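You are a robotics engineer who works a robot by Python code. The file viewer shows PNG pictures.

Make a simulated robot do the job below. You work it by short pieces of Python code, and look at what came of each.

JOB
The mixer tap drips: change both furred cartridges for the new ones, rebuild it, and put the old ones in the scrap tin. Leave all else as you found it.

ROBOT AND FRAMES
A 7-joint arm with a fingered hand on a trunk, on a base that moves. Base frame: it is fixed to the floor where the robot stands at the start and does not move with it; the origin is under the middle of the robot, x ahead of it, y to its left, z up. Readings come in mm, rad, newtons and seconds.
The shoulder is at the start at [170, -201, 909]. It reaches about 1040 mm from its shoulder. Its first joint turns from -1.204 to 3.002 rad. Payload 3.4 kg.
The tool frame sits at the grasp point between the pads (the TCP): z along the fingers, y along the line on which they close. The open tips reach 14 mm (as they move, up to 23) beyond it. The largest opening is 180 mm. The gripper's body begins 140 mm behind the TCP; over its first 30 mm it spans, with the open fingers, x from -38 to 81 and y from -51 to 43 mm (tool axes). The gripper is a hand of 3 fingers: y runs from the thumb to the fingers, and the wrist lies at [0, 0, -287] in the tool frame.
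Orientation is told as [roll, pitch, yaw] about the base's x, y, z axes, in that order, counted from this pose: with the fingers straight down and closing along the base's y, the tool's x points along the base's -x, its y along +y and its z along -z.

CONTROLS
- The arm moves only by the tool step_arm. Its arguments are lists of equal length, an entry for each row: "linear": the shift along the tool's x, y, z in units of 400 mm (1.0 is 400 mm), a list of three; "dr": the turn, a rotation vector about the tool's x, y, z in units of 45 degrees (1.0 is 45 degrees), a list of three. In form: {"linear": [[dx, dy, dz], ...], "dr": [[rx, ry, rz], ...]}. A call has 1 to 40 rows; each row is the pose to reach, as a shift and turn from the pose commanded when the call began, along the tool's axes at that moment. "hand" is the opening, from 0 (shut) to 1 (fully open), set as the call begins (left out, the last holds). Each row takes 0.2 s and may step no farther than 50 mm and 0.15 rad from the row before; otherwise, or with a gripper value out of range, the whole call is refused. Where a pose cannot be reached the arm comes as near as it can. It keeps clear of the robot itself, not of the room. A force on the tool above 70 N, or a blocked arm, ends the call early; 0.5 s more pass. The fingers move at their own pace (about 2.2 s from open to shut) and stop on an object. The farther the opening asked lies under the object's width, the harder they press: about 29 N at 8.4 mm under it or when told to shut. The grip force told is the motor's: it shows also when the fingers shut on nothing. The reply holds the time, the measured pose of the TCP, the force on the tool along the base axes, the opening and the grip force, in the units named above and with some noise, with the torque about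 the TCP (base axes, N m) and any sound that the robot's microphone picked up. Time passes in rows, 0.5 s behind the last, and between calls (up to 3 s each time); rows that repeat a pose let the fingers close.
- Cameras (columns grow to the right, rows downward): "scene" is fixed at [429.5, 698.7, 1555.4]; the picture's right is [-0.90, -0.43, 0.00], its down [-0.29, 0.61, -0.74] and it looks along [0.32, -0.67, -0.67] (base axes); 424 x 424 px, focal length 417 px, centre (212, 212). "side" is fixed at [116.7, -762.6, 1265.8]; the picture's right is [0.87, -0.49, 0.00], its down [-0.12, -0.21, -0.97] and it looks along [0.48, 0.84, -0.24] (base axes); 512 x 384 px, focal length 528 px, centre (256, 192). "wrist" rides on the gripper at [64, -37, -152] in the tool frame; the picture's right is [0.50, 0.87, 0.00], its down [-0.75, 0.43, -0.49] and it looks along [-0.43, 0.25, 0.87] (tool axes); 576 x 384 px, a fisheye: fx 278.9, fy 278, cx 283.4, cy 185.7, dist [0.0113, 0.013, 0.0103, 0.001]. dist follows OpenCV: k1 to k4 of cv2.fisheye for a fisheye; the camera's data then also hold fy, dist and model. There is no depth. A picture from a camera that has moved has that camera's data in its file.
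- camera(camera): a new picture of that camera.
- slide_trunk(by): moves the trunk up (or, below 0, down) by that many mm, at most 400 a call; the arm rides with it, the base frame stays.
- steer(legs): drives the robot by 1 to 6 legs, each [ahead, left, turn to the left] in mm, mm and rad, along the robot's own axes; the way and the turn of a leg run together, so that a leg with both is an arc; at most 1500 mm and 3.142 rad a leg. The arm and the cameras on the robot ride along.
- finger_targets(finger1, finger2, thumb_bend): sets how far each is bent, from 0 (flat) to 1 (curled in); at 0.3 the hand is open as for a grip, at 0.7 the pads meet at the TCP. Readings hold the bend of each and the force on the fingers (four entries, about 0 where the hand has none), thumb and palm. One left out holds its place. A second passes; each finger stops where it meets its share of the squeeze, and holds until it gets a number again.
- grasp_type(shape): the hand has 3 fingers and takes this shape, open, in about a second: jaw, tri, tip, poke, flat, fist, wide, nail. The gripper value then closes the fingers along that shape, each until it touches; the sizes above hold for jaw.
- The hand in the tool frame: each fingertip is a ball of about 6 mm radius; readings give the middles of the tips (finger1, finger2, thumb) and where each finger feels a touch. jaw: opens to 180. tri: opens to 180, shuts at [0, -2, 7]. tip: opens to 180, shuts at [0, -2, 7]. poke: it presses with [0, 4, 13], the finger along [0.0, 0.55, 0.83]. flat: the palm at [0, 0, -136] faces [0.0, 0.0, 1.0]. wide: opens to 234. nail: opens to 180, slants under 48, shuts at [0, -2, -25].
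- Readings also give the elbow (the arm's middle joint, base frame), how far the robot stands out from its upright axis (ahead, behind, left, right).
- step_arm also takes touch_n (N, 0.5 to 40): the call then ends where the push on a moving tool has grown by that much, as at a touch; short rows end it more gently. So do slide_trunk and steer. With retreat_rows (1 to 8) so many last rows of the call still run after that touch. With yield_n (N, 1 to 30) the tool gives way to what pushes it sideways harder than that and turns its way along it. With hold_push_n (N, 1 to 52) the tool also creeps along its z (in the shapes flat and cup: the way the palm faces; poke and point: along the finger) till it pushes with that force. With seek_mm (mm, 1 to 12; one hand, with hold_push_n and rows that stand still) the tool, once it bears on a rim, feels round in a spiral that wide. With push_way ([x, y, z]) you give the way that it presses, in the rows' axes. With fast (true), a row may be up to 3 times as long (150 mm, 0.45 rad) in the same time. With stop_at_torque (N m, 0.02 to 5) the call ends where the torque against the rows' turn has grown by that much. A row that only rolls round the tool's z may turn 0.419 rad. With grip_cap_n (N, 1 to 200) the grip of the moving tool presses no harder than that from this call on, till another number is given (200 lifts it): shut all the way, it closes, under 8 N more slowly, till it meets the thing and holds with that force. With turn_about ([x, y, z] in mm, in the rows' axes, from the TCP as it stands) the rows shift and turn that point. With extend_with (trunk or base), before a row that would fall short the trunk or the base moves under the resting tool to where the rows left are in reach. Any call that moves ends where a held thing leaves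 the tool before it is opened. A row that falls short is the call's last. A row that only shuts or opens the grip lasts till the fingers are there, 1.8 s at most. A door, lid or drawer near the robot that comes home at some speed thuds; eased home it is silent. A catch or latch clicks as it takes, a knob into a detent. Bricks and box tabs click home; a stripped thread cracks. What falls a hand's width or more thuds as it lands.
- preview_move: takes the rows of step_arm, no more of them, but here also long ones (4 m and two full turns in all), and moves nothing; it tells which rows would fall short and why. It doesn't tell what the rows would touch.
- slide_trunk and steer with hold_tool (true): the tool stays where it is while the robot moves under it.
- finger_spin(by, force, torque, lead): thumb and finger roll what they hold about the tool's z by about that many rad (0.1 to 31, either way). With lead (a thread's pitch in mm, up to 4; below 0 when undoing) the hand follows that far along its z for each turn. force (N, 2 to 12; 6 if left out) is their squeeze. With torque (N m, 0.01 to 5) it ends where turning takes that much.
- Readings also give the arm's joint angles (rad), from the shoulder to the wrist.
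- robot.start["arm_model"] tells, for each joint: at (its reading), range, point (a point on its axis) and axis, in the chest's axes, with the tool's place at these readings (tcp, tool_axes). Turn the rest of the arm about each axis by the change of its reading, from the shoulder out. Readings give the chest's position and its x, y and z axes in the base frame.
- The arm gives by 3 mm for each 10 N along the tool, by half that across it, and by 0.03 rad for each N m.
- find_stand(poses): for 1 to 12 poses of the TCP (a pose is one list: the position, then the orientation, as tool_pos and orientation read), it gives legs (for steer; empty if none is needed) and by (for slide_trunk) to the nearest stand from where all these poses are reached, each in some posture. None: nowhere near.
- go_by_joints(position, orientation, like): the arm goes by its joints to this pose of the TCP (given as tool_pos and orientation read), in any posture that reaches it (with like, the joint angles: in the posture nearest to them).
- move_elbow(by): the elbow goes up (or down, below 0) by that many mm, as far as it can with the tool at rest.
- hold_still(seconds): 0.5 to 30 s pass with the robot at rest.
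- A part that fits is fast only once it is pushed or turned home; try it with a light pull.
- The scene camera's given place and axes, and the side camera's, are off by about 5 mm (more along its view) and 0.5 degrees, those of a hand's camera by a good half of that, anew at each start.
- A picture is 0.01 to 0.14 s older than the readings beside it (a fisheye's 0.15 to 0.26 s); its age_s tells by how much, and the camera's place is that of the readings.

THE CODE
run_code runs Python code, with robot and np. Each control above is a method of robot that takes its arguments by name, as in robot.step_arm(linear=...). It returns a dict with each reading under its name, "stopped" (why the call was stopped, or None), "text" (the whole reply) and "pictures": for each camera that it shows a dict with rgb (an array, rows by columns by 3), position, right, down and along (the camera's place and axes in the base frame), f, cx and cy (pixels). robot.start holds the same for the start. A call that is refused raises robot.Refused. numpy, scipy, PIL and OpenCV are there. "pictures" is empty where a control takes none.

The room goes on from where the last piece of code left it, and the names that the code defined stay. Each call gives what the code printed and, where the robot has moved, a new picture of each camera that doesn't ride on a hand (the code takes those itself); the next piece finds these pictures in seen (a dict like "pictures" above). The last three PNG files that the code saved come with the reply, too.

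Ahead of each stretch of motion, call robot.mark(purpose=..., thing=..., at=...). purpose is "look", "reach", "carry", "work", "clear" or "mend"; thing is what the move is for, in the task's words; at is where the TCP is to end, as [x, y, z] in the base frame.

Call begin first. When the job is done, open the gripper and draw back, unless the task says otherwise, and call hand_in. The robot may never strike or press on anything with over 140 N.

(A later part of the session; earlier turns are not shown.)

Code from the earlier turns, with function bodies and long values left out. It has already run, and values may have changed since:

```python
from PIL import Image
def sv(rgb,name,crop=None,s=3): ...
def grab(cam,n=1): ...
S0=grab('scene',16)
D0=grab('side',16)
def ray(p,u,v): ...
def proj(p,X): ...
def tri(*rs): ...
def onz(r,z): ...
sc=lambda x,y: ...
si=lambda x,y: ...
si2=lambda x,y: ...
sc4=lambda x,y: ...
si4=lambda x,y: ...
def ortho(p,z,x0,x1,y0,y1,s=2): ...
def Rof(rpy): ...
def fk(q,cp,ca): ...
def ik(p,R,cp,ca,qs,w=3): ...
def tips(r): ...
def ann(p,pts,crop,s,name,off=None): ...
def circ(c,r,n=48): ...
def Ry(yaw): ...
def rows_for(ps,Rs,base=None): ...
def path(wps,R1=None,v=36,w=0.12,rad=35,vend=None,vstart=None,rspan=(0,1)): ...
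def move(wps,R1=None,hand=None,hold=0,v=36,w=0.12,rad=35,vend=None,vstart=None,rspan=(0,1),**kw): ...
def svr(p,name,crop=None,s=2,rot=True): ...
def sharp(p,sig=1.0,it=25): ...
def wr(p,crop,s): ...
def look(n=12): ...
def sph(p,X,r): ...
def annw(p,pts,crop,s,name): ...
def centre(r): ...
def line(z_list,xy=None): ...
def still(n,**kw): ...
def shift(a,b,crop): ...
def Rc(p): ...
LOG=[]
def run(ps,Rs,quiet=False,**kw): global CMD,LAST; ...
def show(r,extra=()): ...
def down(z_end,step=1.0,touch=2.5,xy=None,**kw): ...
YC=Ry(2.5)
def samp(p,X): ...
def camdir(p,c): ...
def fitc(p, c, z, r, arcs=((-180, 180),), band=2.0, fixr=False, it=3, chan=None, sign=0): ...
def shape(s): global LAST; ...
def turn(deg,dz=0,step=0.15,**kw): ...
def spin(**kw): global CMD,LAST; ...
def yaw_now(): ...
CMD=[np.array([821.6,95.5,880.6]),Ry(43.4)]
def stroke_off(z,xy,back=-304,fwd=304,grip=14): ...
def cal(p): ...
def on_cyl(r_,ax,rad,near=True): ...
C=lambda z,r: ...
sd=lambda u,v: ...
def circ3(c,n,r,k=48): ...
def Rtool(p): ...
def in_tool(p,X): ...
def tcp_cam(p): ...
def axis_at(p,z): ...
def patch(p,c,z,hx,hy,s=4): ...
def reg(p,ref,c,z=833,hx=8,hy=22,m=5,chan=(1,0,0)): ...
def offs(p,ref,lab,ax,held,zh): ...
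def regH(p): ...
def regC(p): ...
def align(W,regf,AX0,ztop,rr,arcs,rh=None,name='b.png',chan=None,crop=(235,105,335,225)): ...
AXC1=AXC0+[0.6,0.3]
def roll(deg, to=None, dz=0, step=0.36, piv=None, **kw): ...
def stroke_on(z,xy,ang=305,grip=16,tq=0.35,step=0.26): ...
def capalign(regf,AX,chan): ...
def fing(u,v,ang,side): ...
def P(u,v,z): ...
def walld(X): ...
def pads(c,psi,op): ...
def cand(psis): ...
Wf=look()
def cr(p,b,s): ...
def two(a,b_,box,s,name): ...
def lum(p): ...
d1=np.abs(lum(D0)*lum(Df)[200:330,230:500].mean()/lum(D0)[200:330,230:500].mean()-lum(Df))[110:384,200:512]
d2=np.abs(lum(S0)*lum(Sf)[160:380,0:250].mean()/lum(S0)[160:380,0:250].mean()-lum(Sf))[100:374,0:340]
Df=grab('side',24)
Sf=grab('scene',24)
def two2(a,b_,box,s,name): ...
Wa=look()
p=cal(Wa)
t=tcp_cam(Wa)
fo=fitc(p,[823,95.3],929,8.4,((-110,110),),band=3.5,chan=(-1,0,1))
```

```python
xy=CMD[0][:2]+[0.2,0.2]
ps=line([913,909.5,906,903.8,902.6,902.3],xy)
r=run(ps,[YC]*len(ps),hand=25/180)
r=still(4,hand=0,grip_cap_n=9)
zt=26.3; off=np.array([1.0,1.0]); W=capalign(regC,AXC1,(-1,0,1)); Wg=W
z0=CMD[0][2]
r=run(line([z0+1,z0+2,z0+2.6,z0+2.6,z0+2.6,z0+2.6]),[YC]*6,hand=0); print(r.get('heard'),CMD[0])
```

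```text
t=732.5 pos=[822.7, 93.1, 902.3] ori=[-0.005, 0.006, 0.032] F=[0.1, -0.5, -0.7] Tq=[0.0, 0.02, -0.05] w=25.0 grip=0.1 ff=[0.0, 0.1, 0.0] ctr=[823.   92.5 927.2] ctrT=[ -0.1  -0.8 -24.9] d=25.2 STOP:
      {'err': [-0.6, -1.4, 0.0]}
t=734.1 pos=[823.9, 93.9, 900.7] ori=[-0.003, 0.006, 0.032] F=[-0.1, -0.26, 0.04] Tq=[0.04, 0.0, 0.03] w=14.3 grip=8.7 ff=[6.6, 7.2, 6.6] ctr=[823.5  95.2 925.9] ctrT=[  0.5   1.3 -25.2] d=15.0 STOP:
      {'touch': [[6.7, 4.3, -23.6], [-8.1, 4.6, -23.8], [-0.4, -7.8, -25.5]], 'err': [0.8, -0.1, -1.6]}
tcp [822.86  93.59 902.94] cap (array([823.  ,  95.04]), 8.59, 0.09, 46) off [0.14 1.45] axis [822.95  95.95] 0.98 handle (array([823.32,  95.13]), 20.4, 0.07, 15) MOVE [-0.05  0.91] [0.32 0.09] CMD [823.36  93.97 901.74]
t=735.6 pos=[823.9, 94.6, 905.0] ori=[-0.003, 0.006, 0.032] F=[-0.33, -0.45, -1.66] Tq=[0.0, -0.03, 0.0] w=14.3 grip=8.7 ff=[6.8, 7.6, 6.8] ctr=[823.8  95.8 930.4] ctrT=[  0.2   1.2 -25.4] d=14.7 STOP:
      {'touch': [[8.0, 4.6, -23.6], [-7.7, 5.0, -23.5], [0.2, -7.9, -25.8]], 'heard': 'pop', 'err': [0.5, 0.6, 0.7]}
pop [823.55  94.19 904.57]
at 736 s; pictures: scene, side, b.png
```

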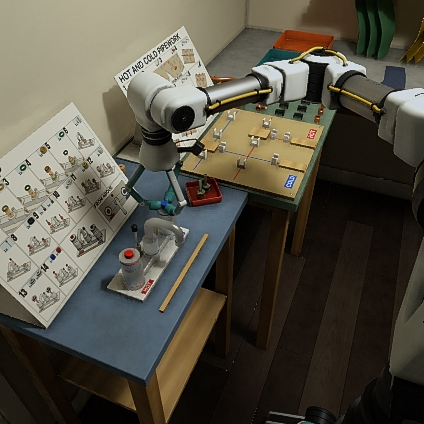

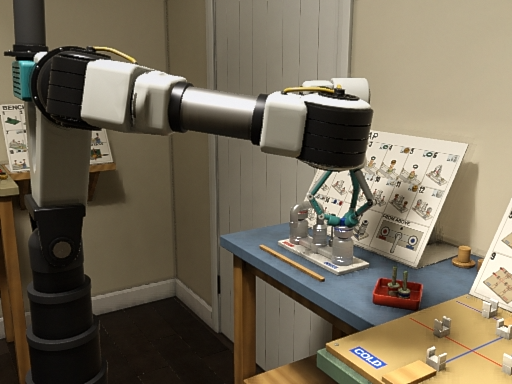

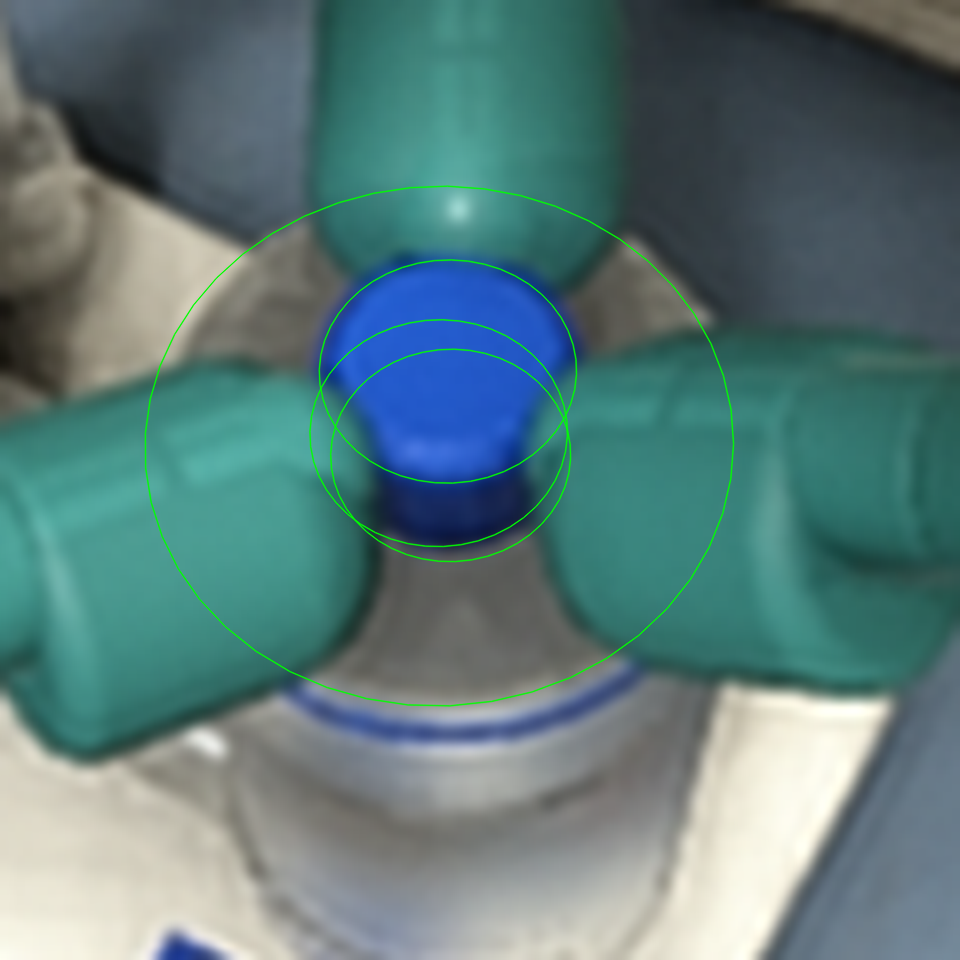

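```python
r=run(line([907,910.5,913,914]),[YC]*4,hand=0); print(r.get('heard'))
W=capalign(regC,AXC1,(-1,0,1))
# relative position of cap and handle, compared with the picture in which the cap sat in the recess
def rel(Wx):
    p=cal(Wx); t=tcp_cam(Wx)
    fo=fitc(p,t[:2]+off,t[2]+zt,8.4,((-100,100),),band=2,chan=(-1,0,1)); d,q=regC(Wx); ax=AXC1+d
    fb=fitc(p,ax,914.8,21.4,((140,220),),band=2.5,chan=(-1,0,1),sign=-1,fixr=True)
    return t,fo[0],ax-fo[0],fb[0]-fo[0],fb[2]
print(rel(Wg)); print(rel(W))
```

```text
t=736.9 pos=[823.2, 93.9, 913.2] ori=[-0.005, 0.006, 0.032] F=[0.7, 0.0, 0.5] Tq=[-0.02, 0.01, 0.02] w=13.7 grip=9.0 ff=[7.5, 7.7, 6.3] ctr=[822.7  95.  938.9] ctrT=[  0.6   1.  -25.7] d=14.3 STOP:
      {'touch': [[8.6, 4.4, -23.8], [-8.4, 4.9, -24.0], [0.2, -8.1, -26.6]], 'err': [-0.3, -0.3, -0.8]}
None
tcp [823.37  93.97 914.06] cap (array([823.28,  95.5 ]), 8.45, 0.1, 46) off [-0.09  1.53] axis [823.7  95.2] 0.98 handle (array([822.79,  94.46]), 20.4, 0.13, 28) MOVE [ 0.42 -0.3 ] [-0.49 -1.05] CMD [823.43  94.09 913.72]
(array([822.86,  93.59, 902.94]), array([823.  ,  95.04]), array([-0.05,  0.91]), array([0.33, 0.35]), 0.07)
(array([823.37,  93.97, 914.06]), array([823.28,  95.5 ]), array([ 0.42, -0.3 ]), array([ 0.56, -0.75]), 0.05)
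at 737 s; pictures: scene, side, b.png
```

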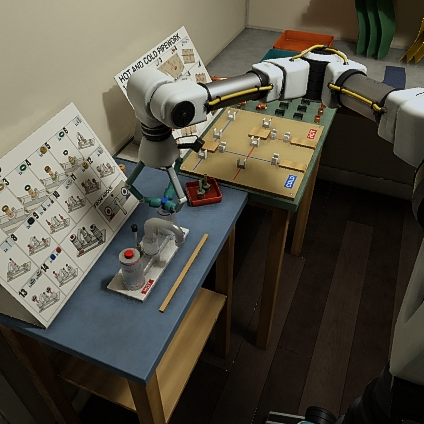

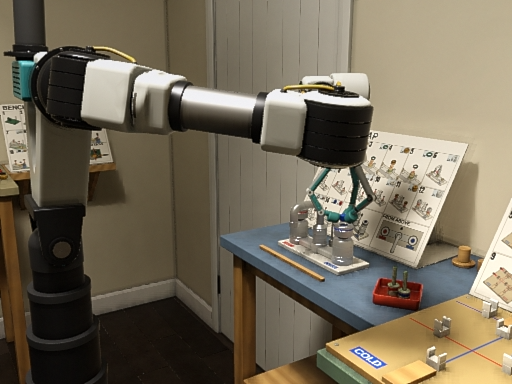

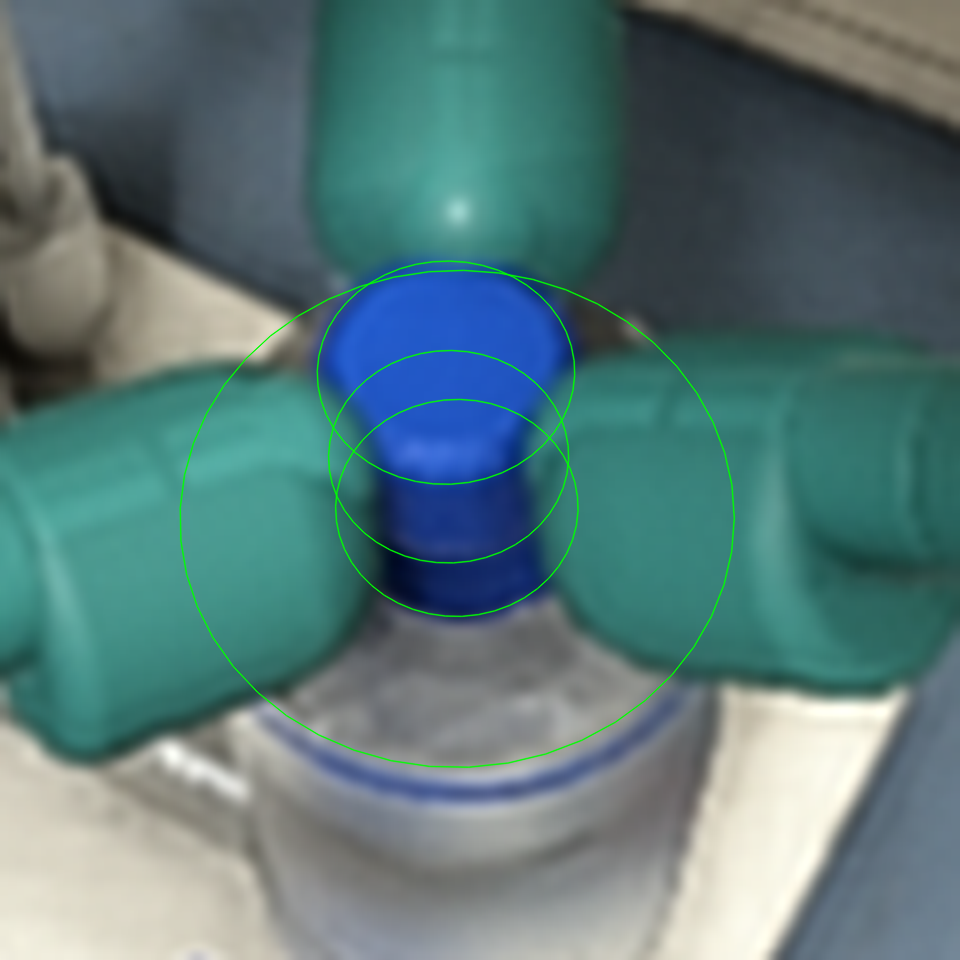

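```python
robot.mark(purpose="mend",thing="blue cap",at=[823,93.6,900])
xy=CMD[0][:2]+[-0.3,-0.5]
ps=line([912,909.5,907,905.5,904,902.5,901,899.5,898,897,896,895],xy)
r=run(ps,[YC]*len(ps),hand=0,touch_n=9); print(r.get('heard'),CMD[0])
W=capalign(regC,AXC1,(-1,0,1)); print(rel(W))
```

```text
t=739.6 pos=[822.8, 93.7, 900.9] ori=[-0.003, 0.004, 0.032] F=[-1.6, -0.6, 7.4] Tq=[0.01, -0.04, 0.0] w=14.1 grip=9.4 ff=[9.5, 9.6, 9.1] ctr=[822.   94.6 926.9] ctrT=[  0.9   0.9 -26. ] d=13.8 STOP:
      {'touch': [[7.9, 6.3, -23.9], [-8.7, 4.8, -24.2], [-0.7, -7.9, -24.9]], 'err': [-0.3, 0.1, 5.9]}
None [823.13  93.59 895.  ]
tcp [821.99  94.45 901.03] cap (array([822.42,  96.18]), 8.62, 0.09, 47) off [0.43 1.74] axis [822.95  96.2 ] 0.98 handle (array([822.39,  95.25]), 20.4, 0.09, 21) MOVE [0.53 0.02] [-0.03 -0.93] CMD [823.13  93.59 895.  ]
(array([821.99,  94.45, 901.03]), array([822.42,  96.18]), array([0.53, 0.02]), array([ 0.32, -0.31]), 0.07)
at 740 s; pictures: scene, side, b.png
```

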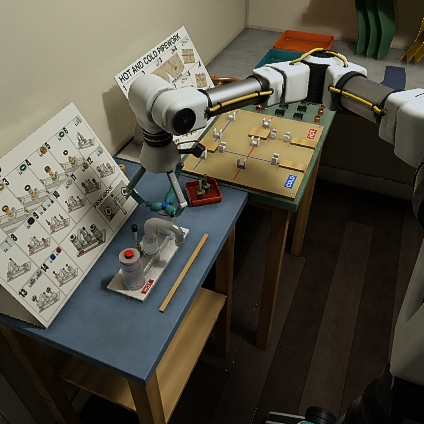

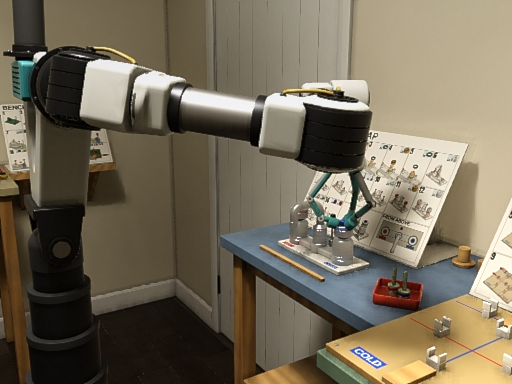

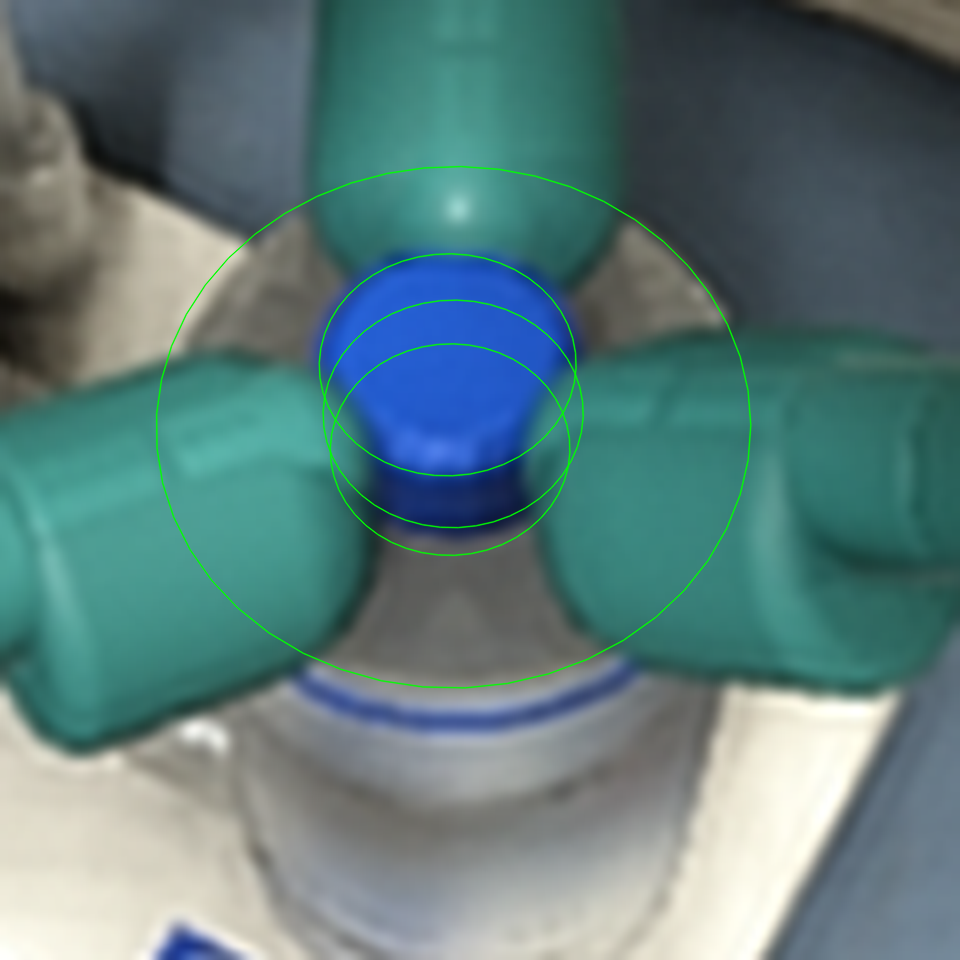

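```python
robot.mark(purpose="work",thing="blue cap",at=[823,94,908.5])
ps=line([897,899,900.5,903.5,908.5,913,915.5])
r=run(ps,[YC]*len(ps),hand=23/180,quiet=True); print('release',r.get('heard'))
Wa2=look(); p=cal(Wa2); t=tcp_cam(Wa2); fo=fitc(p,[823,95.3],928.3,8.4,((-110,110),),band=2.5,chan=(-1,0,1)); print(t,fo,fo[0]-t[:2])
annw(p,[circ([*fo[0],928.3],8.4),circ([*fo[0],919.8],20.4)],(225,115,345,235),7,'a.png')
o=fo[0]-t[:2]
if np.linalg.norm(o)<3.5 and fo[2]<0.25:
    r=still(1,hand=0,grip_cap_n=15,quiet=True); print('shut',r.get('heard'))
    xy=CMD[0][:2]+0.5*(o-[0.2,0.9])
    ps=line([913.5,912]+list(np.arange(911,900.5,-0.8)),xy)
    r=run(ps,[YC]*len(ps),hand=0,touch_n=13); print(r.get('heard'),CMD[0],r['fingertips'])
```

```text
release None
[820.63  94.14 917.15] (array([822.71,  96.64]), 8.68, 0.07, 48) [2.08 2.5 ]
shut None
t=746.6 pos=[824.7, 94.1, 909.2] ori=[-0.002, 0.002, 0.032] F=[-0.4, -0.3, 2.2] Tq=[0.01, -0.06, 0.0] w=0.3 grip=15.4 ff=[0.0, 0.0, 0.1] ctr=[825.1  94.7 934.5] ctrT=[ -0.4   0.6 -25.3] d=-3.5 STOP:stopped in row 16: the force on the tool changed by as much as was asked; the commanded pose now lies on the r
      {'heard': 'snap', 'err': [1.6, -0.0, 8.6]}
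snap [823.09  94.14 908.54] [[3.5, 2.4, -25.0], [-4.1, 2.6, -24.8], [0.0, -3.7, -26.1]]
at 747 s; pictures: scene, side, a.png
```

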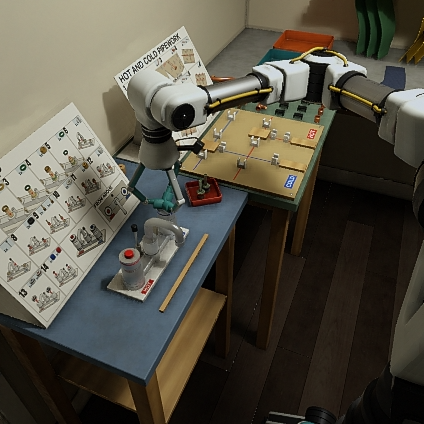

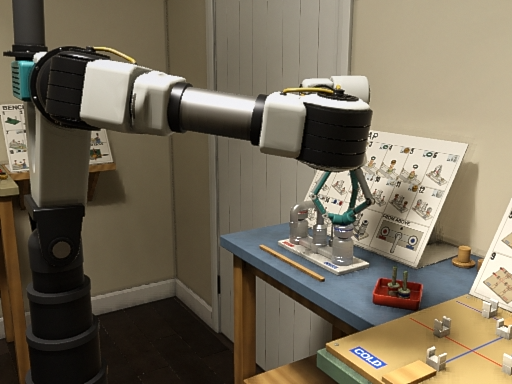

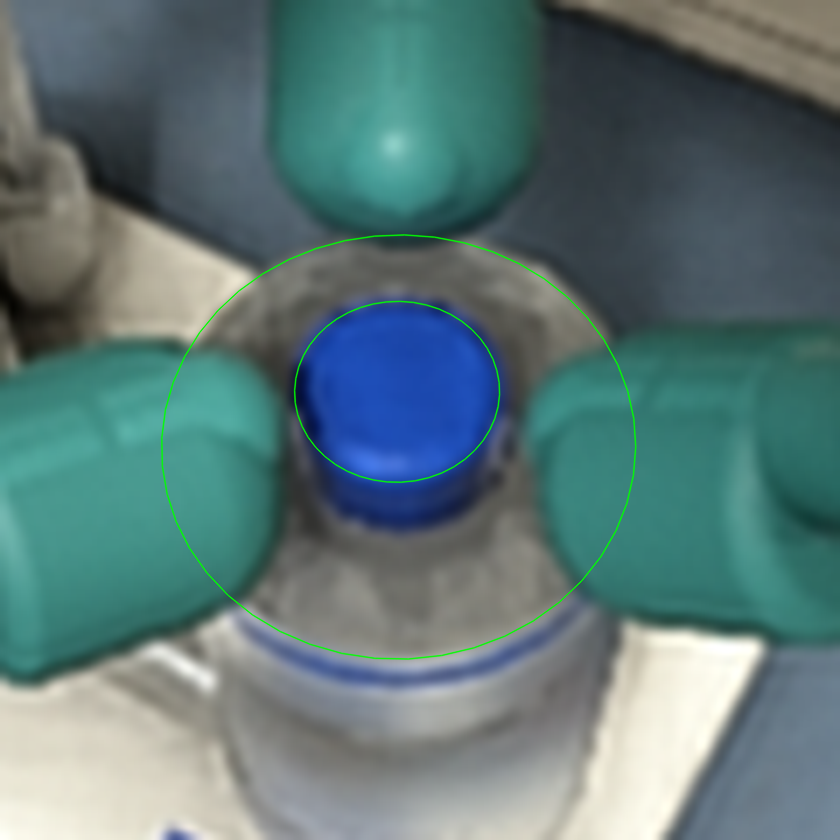

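```python
robot.mark(purpose="clear",thing="blue cap",at=[700,40,1060])
r=move([[823,94.1,955]],YC,hand=0,vstart=8,v=22,quiet=True); print(r.get('heard'))
r=move([[818,90,1010],[700,40,1060]],Ry(-15),hand=80/180,rad=40,rspan=(0.2,1)); print(r.get('heard'))
Df=grab('side',24); Sf=grab('scene',24); Wf=look()
two2(D0,Df,(330,213,358,243),22,'a.png'); two2(S0,Sf,(85,165,240,325),5,'b.png'); svr(Wf,'c.png',None,2)
for nm,q in (('D0',D0),('Df',Df)):
    a=np.asarray(q['rgb'],float); bl=(a[...,2]-a[...,0])[215:234,341:347].mean(1); print(nm,bl.round(0))
for nm,q in (('S0',S0),('Sf',Sf)):
    a=np.asarray(q['rgb'],float)
    for lab,m,(u0,v0,u1,v1) in (('red',a[...,0]-a[...,1]-30,(122,247,136,260)),('blue',a[...,2]-a[...,0]-30,(159,199,172,211))):
        w=np.clip(m[v0:v1,u0:u1],0,None); V,U=np.mgrid[v0:v1,u0:u1]; print(nm,lab,round((w*U).sum()/w.sum(),2),round((w*V).sum()/w.sum(),2))
```

```text
None
t=749.9 pos=[701.3, 41.7, 1057.8] ori=[-0.006, -0.005, -0.265] F=[0.3, -0.3, 0.3] Tq=[-0.01, 0.05, -0.03] w=80.0 grip=0.1 ff=[0.1, 0.0, 0.0] ctr=[ 701.    41.3 1050.7] ctrT=[ 0.2 -0.4  7.1] d=81.2 STOP:
      {'err': [1.3, 1.7, -2.2]}
None
D0 [-32. -31. -30. -21.   8.  49.  73.  70.  57.  42.  25.   6.  -8. -15. -11.  -3.  -5. -18. -27.]
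Df [-30. -30. -29. -23.   0.  40.  69.  72.  62.  48.  30.  10.  -4. -11.  -7.   0.  -5. -18. -25.]
S0 red 128.6 252.93
S0 blue 165.04 204.3
Sf red 128.67 252.94
Sf blue 165.11 204.47
at 750 s; pictures: scene, side, a.png, b.png, c.png
```

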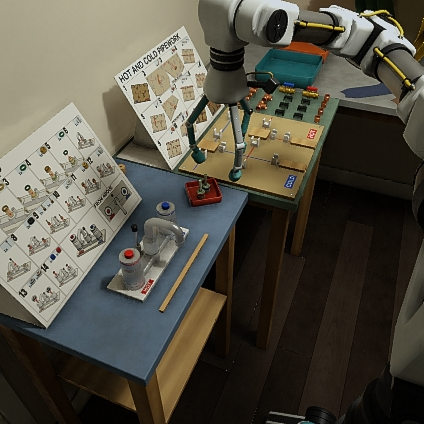

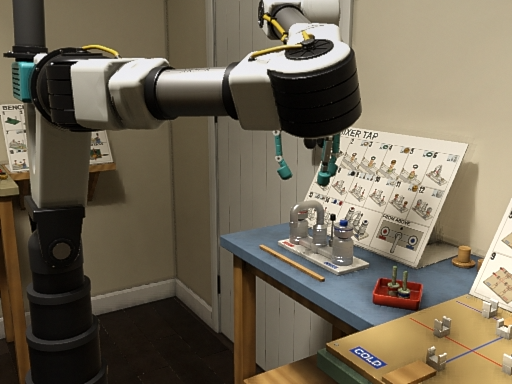

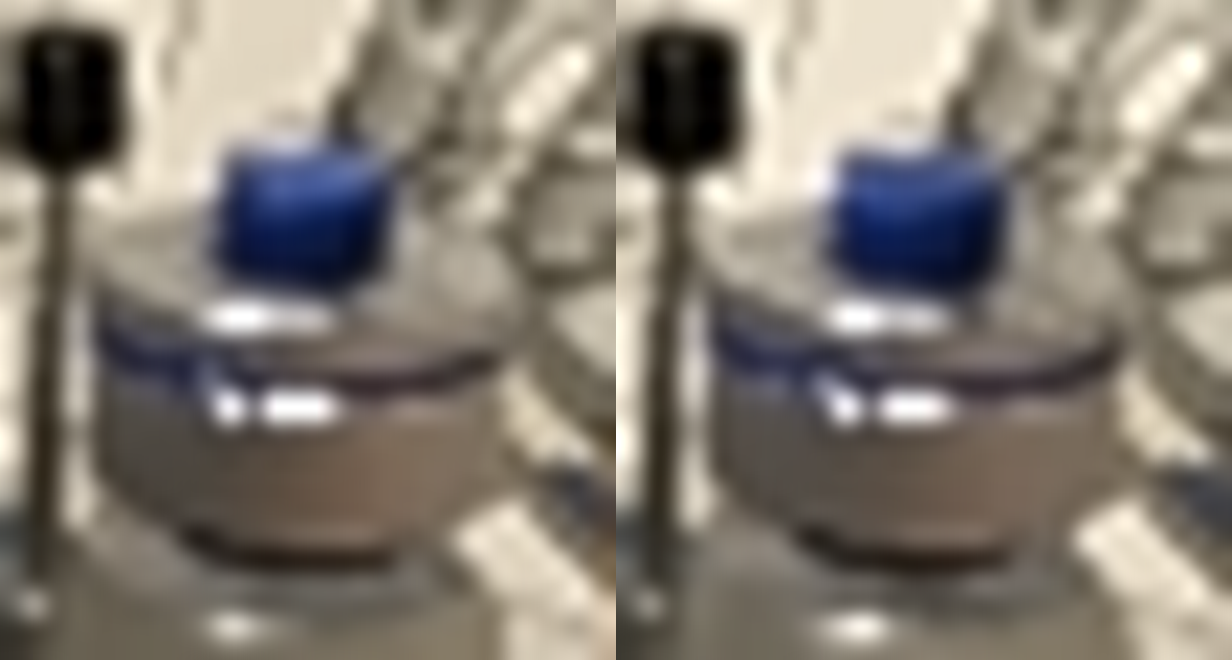

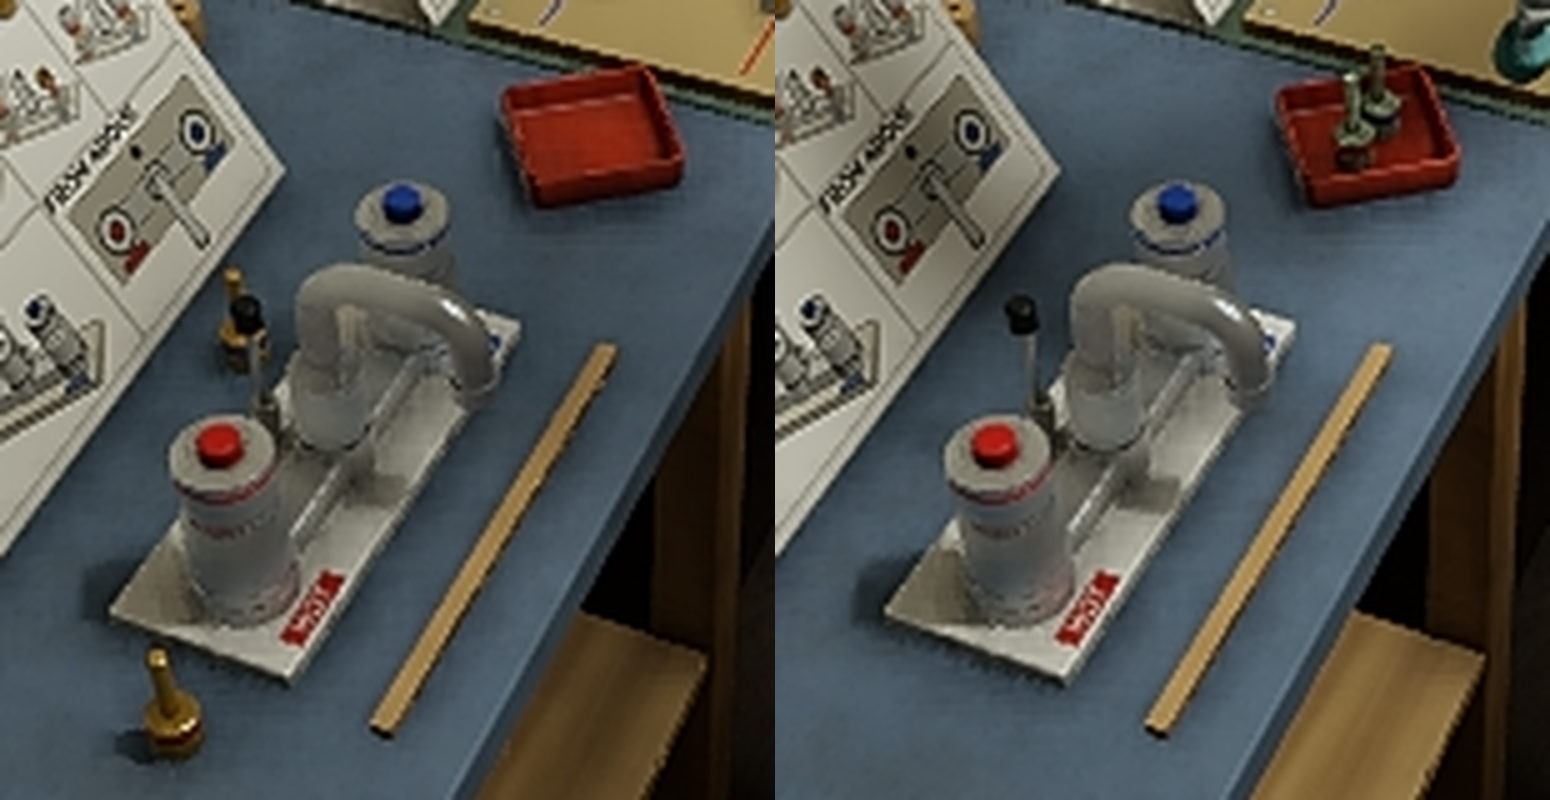

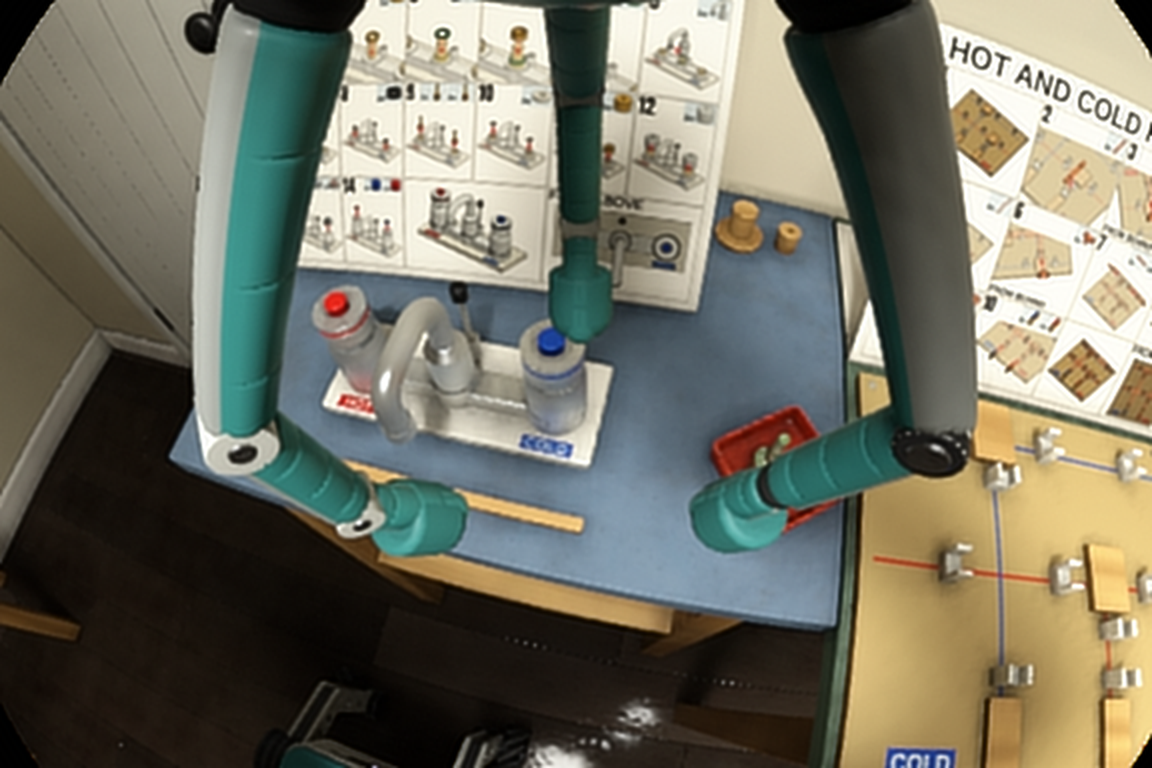

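Request:
hand_in()

```text
Handed in.
```

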